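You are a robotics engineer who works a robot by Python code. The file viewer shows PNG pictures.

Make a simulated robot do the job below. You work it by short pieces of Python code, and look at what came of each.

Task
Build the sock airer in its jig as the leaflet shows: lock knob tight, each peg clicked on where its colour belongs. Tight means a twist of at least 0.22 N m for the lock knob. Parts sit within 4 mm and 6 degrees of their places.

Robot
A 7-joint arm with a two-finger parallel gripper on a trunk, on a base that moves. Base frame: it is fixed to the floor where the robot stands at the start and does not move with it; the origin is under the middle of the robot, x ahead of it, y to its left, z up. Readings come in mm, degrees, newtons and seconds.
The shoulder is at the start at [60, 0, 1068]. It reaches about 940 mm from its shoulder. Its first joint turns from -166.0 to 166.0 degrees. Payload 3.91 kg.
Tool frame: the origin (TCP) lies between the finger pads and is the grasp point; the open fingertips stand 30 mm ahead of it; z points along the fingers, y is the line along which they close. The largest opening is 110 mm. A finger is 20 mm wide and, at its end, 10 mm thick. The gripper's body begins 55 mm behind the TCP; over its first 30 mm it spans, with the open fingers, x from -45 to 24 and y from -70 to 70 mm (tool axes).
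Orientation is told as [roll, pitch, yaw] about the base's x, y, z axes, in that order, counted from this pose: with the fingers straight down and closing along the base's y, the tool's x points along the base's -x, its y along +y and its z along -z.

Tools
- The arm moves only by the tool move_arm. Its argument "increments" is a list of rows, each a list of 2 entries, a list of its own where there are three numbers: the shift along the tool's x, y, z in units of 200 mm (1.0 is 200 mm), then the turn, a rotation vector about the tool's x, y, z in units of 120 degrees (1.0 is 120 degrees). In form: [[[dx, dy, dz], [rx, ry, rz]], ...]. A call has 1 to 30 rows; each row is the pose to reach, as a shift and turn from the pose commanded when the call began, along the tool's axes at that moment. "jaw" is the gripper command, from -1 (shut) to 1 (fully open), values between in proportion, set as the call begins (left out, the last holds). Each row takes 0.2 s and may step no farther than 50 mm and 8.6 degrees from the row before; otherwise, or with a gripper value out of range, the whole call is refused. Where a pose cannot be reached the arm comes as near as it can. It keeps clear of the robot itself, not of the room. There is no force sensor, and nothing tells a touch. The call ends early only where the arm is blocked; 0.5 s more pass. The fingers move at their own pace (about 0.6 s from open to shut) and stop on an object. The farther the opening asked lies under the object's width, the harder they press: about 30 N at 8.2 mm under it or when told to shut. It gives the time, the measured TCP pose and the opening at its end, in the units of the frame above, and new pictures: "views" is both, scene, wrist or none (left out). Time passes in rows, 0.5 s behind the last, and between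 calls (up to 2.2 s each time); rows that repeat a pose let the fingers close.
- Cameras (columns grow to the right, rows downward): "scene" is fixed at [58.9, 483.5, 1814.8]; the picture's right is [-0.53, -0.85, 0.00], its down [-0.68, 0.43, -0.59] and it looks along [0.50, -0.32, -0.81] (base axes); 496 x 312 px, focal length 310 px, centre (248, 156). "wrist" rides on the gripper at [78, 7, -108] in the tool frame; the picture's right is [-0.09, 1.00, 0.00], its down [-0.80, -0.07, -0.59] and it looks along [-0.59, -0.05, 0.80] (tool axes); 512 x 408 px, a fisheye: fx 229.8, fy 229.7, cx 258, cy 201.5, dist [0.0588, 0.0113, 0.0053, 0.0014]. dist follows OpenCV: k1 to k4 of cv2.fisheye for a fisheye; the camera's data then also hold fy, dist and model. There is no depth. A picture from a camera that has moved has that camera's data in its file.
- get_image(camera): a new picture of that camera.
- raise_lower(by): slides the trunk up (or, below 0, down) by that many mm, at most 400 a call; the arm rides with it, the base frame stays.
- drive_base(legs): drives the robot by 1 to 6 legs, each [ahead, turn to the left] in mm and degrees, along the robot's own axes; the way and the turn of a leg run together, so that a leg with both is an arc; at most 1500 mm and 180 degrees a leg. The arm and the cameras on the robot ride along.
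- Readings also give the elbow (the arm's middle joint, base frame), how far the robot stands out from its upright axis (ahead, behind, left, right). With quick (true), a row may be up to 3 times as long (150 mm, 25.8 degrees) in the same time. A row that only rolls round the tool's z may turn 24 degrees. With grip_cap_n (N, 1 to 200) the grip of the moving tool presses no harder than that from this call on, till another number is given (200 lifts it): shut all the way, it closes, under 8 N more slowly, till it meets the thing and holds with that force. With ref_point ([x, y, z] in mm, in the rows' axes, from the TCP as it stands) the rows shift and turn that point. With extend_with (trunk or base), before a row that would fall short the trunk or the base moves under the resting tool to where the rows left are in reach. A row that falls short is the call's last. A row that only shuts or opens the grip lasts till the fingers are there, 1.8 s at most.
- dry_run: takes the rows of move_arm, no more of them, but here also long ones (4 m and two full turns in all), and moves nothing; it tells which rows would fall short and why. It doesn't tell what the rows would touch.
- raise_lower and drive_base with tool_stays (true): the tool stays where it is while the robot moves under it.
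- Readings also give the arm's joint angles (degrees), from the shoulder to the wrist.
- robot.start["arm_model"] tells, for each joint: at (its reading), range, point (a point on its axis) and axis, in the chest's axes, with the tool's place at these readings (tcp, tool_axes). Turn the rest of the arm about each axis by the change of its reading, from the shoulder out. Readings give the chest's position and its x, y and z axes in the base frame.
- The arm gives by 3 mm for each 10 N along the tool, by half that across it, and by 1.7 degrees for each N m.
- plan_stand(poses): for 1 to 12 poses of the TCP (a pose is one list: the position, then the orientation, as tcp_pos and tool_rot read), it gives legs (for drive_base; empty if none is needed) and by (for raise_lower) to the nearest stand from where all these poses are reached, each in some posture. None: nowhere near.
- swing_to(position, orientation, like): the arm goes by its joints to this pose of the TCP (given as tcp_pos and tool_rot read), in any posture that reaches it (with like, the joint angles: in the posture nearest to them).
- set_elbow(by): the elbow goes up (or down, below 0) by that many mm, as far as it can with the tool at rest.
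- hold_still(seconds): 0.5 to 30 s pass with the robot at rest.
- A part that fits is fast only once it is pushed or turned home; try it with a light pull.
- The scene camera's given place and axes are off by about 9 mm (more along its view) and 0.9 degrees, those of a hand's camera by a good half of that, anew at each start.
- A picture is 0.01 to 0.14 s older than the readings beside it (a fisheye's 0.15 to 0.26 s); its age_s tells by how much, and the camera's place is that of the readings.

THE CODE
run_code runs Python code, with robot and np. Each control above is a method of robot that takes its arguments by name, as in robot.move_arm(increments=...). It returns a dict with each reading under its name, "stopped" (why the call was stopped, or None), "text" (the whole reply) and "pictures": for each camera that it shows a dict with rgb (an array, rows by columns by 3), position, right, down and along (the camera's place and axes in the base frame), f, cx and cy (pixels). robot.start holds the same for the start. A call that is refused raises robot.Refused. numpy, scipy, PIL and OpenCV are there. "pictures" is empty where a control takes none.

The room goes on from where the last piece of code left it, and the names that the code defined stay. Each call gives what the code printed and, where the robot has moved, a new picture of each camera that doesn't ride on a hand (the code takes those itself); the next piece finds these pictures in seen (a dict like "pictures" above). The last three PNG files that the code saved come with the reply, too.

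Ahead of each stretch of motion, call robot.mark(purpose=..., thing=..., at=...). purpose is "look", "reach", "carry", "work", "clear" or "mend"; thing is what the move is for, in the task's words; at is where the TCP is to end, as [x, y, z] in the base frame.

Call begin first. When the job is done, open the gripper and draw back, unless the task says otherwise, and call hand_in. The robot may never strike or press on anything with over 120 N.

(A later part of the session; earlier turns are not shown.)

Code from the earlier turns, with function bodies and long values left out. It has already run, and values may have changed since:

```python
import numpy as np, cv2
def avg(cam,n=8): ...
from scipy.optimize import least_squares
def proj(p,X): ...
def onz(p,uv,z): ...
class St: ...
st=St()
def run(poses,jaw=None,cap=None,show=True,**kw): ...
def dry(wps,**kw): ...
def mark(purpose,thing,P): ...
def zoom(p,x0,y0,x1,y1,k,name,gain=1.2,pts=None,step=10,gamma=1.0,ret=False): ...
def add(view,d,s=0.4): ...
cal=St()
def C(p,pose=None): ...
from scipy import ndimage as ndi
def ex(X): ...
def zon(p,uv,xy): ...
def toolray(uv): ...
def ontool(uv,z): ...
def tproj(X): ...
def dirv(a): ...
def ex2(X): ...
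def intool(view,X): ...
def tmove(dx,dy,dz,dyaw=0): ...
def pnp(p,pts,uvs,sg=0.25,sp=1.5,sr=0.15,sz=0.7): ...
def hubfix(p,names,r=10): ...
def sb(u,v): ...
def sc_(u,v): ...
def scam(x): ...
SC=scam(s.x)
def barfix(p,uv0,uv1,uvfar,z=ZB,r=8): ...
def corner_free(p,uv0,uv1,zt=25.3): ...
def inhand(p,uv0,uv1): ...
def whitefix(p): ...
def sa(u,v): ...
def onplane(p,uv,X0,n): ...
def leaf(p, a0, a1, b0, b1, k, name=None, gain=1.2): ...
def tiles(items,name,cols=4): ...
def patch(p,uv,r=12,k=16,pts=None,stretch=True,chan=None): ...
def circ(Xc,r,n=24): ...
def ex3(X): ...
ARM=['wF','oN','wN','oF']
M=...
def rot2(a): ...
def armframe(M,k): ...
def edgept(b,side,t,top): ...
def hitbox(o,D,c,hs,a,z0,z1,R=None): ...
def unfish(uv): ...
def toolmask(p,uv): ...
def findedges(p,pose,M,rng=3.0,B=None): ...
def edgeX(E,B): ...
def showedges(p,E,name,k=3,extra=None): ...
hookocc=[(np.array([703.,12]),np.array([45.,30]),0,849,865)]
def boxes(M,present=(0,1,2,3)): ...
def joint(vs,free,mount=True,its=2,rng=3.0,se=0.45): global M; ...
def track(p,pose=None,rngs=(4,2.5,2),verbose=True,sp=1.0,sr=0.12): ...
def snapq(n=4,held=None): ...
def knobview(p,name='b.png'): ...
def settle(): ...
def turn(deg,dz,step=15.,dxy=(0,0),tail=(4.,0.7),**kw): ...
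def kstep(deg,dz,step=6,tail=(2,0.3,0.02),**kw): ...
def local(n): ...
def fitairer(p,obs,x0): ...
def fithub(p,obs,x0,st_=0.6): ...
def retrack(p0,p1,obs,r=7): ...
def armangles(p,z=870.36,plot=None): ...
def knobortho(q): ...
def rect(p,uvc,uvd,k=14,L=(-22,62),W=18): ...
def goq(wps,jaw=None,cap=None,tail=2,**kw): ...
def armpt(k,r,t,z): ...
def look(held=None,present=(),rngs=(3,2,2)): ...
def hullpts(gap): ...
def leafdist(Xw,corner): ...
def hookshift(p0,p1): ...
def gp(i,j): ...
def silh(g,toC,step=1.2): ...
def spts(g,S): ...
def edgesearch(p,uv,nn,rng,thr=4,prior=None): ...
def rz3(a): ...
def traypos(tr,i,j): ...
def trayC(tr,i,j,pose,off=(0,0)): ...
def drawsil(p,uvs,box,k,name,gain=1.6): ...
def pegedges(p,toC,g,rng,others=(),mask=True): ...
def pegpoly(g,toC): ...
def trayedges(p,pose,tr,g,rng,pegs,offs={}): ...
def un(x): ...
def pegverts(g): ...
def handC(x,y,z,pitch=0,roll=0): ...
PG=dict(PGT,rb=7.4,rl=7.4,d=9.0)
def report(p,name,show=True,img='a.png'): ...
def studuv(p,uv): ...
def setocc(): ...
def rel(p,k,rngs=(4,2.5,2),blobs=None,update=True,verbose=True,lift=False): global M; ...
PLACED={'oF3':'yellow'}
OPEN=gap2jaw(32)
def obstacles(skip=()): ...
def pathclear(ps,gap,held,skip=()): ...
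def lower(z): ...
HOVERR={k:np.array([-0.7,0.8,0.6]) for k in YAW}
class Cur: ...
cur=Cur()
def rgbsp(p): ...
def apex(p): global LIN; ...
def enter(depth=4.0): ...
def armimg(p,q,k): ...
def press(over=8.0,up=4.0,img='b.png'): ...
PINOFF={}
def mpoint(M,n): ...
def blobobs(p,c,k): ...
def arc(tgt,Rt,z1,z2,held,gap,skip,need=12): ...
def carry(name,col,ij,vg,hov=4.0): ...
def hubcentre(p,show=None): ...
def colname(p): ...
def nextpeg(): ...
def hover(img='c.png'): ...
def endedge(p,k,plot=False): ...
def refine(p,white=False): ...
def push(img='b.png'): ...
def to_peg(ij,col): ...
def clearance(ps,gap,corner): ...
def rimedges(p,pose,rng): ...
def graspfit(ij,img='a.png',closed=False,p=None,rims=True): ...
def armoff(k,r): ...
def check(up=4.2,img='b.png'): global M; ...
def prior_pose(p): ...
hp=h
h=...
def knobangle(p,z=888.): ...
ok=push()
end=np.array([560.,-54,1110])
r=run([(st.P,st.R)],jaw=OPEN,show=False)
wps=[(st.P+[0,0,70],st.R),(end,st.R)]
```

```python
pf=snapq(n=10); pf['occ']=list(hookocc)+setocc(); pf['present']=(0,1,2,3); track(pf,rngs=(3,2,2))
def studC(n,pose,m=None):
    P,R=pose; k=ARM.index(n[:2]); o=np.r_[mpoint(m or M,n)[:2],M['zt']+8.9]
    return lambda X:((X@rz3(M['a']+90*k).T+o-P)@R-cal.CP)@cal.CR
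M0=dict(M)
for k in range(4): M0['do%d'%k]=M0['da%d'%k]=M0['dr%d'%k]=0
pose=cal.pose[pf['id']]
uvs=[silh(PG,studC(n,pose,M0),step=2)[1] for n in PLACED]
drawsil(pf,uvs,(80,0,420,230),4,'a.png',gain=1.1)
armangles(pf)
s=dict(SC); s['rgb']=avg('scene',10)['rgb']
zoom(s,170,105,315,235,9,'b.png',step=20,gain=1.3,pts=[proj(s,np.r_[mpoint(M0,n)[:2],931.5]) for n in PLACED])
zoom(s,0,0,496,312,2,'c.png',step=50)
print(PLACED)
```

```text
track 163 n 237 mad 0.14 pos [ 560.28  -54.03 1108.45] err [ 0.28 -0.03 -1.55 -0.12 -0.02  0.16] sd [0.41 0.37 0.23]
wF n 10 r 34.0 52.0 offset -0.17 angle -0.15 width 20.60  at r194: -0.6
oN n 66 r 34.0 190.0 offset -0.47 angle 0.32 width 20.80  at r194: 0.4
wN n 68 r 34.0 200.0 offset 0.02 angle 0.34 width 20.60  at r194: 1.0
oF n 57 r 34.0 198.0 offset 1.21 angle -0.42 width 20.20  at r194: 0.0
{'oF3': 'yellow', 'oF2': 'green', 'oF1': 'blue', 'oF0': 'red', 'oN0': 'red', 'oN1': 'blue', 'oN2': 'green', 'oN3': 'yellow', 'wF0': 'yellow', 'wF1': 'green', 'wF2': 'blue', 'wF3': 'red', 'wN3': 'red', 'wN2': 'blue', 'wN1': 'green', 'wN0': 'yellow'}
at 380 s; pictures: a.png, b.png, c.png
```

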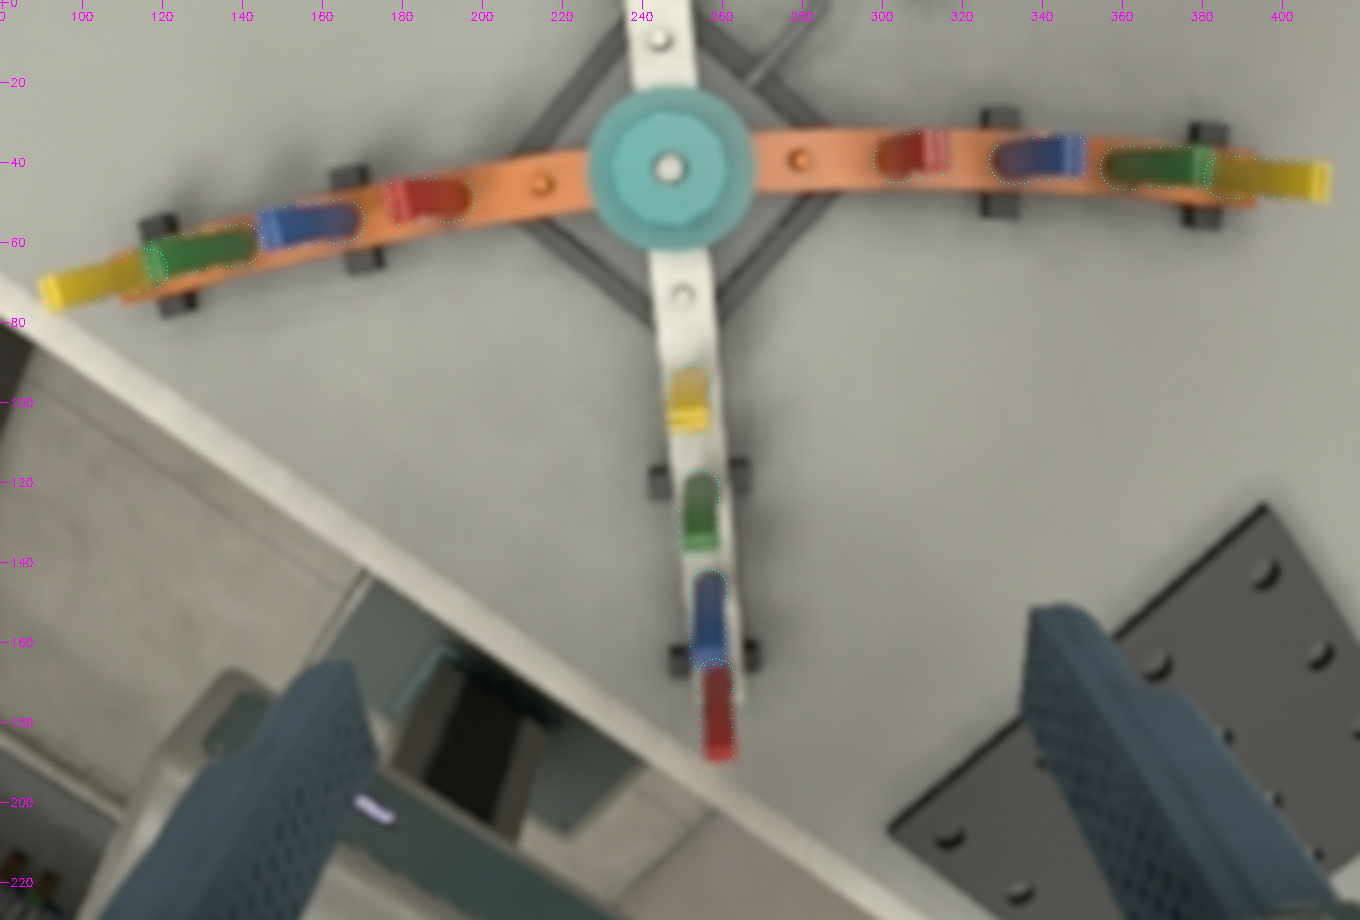

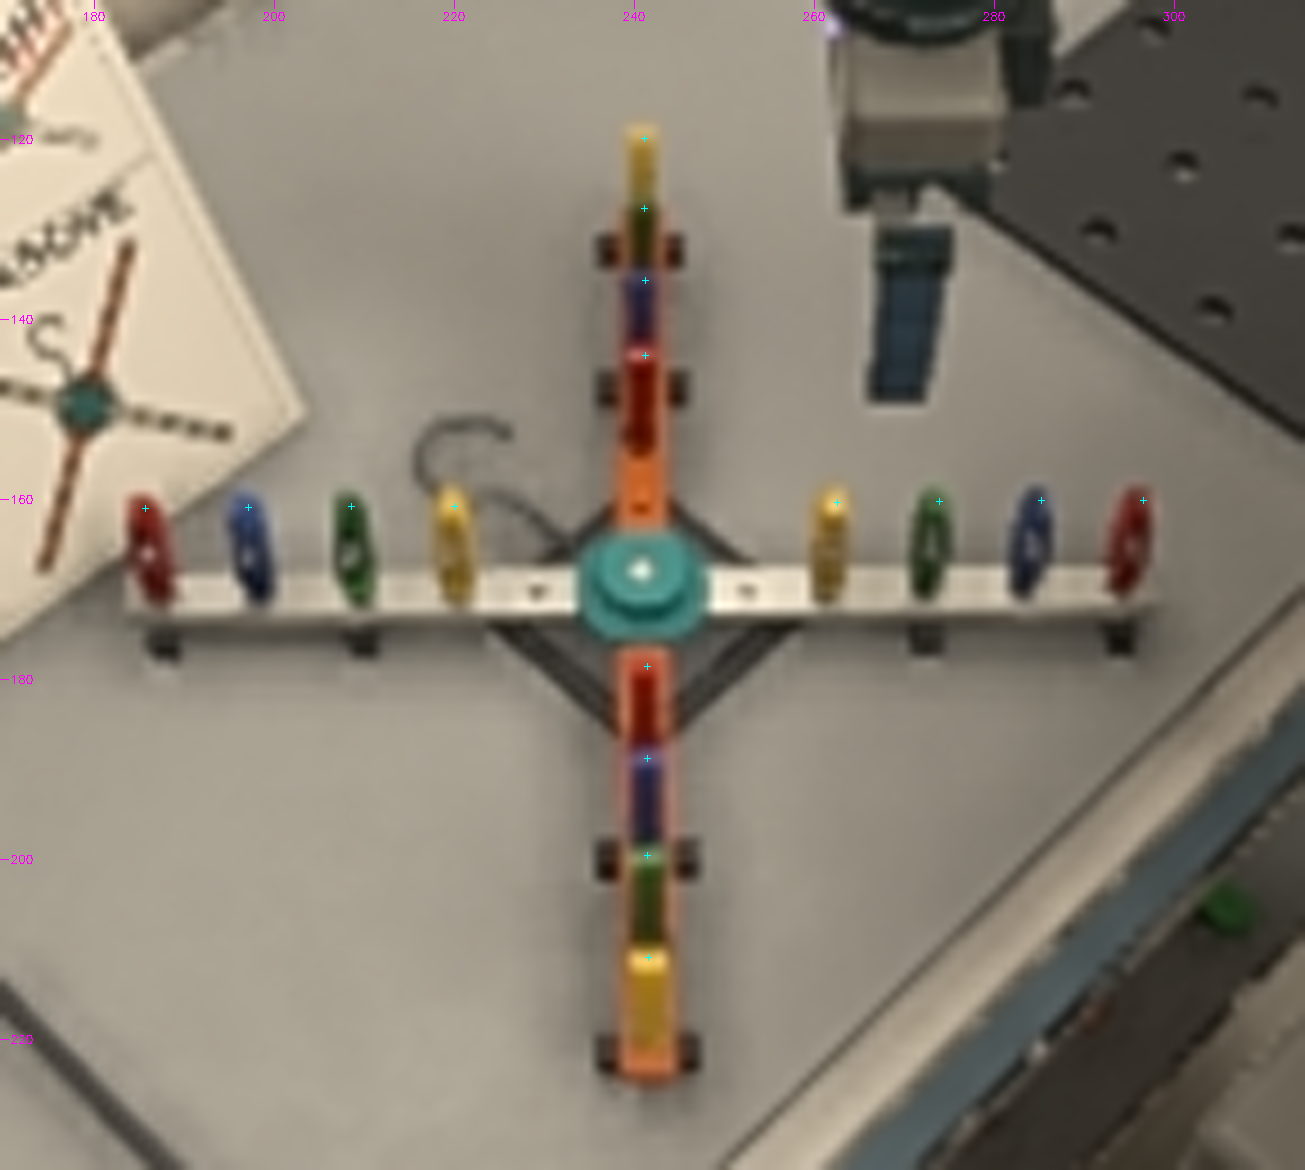

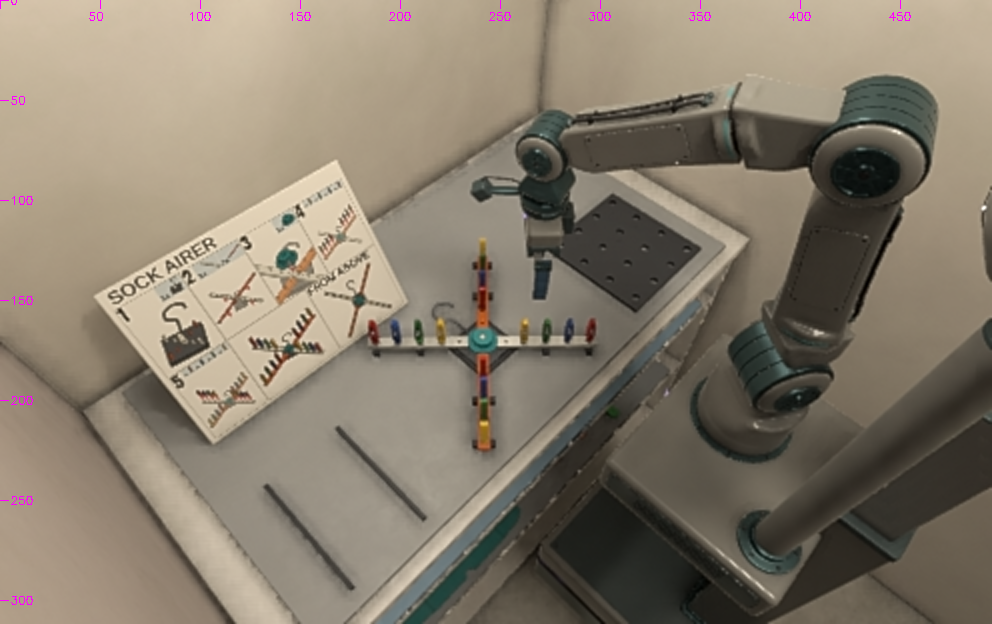

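```python
zoom(st.views[134],245,0,470,135,6,'a.png',gain=1.9,step=50)
zoom(st.views[139],250,0,500,190,5,'b.png',gain=2.0,step=50)
for i in range(40,72):
    v=st.views[i]
    if v['id'] in cal.pose and np.linalg.norm(C(v)['position'][:2]-[M['hx'],M['hy']])<85 and v['gap']>55:
        try: print(i,v['cmd'][0].round(),v['gap'],end=' '); knobangle(v)
        except Exception as e: print('x')
print('final',end=' '); knobangle(pf)
```

```text
final knob r 17.6 amp 0.25 vertices at 16.6 mod 36 centre [617.07   6.95]
at 380 s; pictures: a.png, b.png
```

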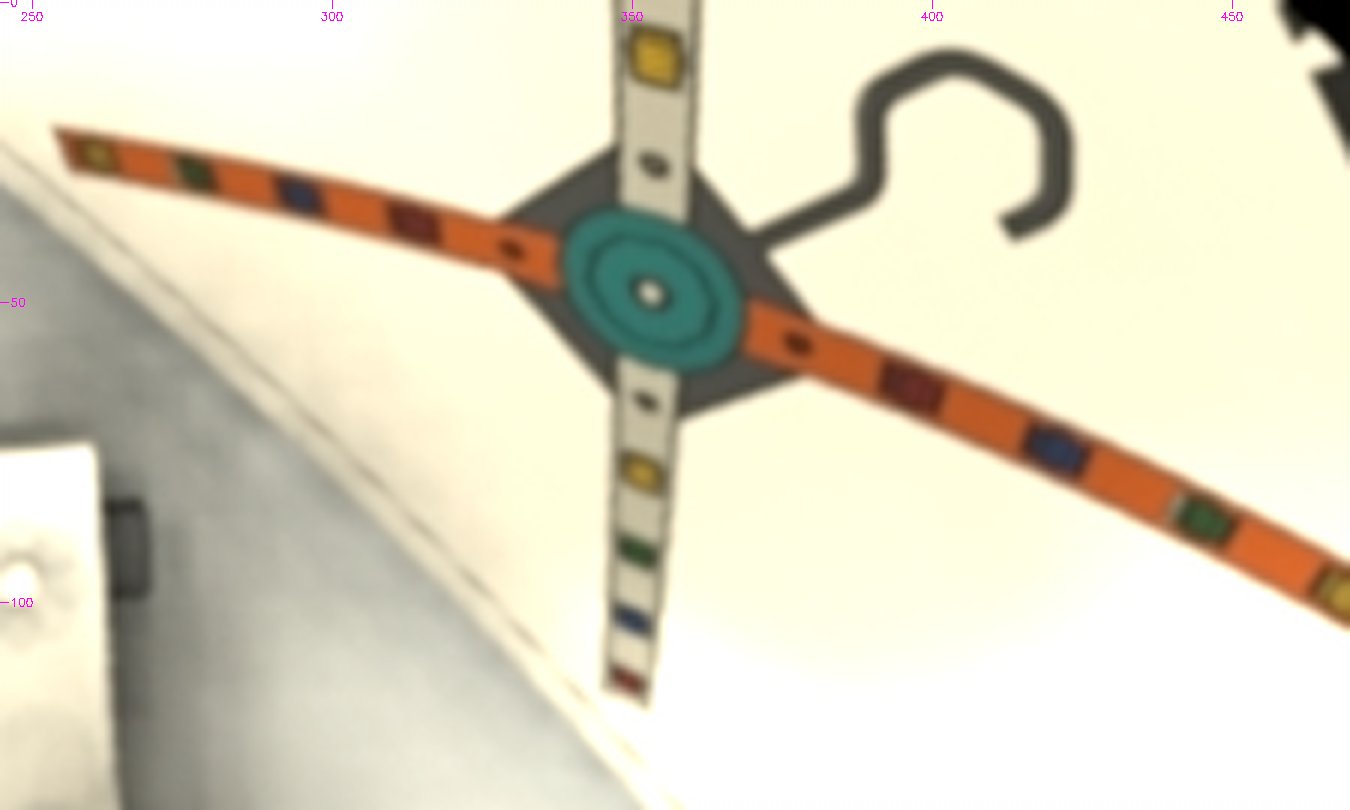

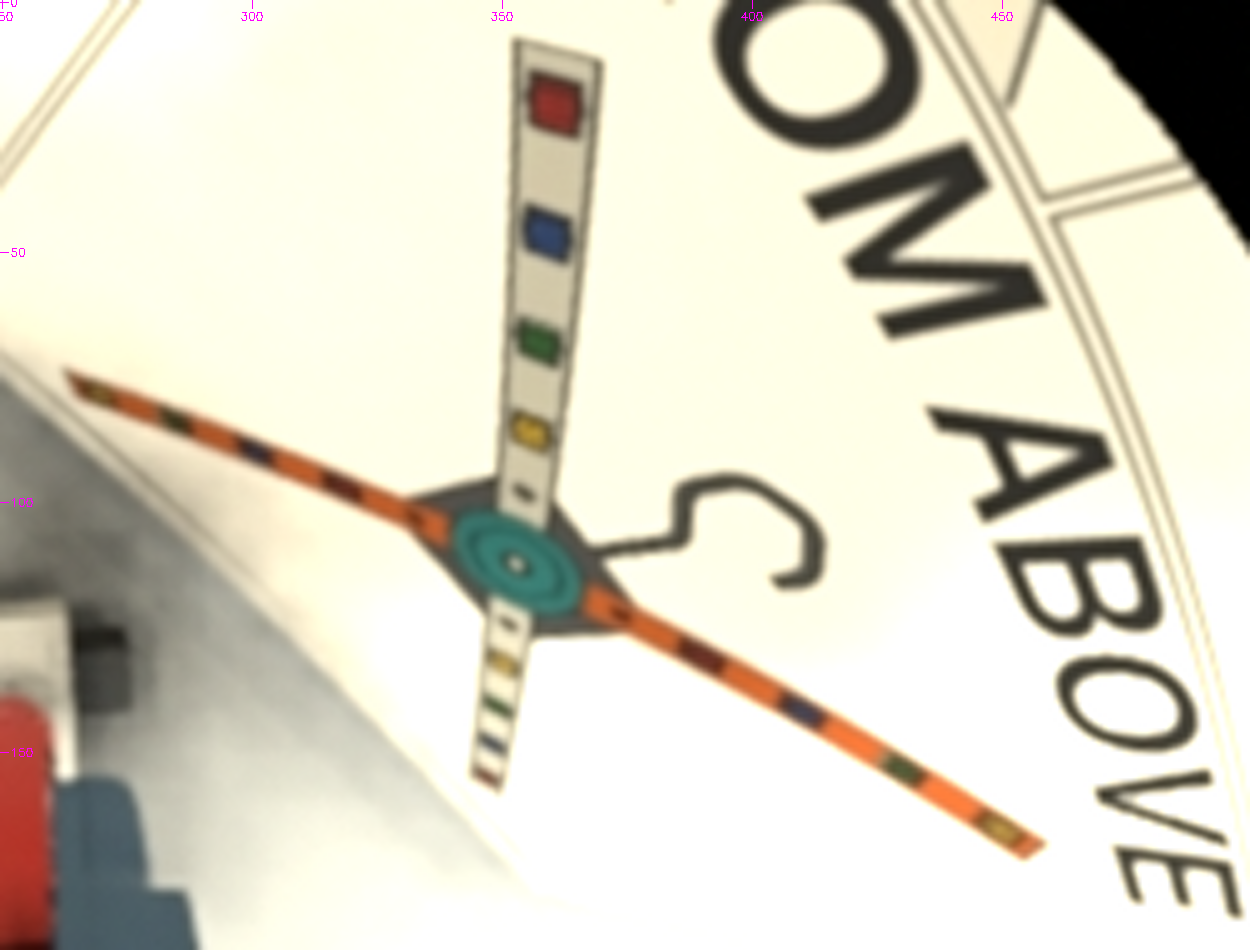

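Request:
hand_in()

```text
Handed in.
```

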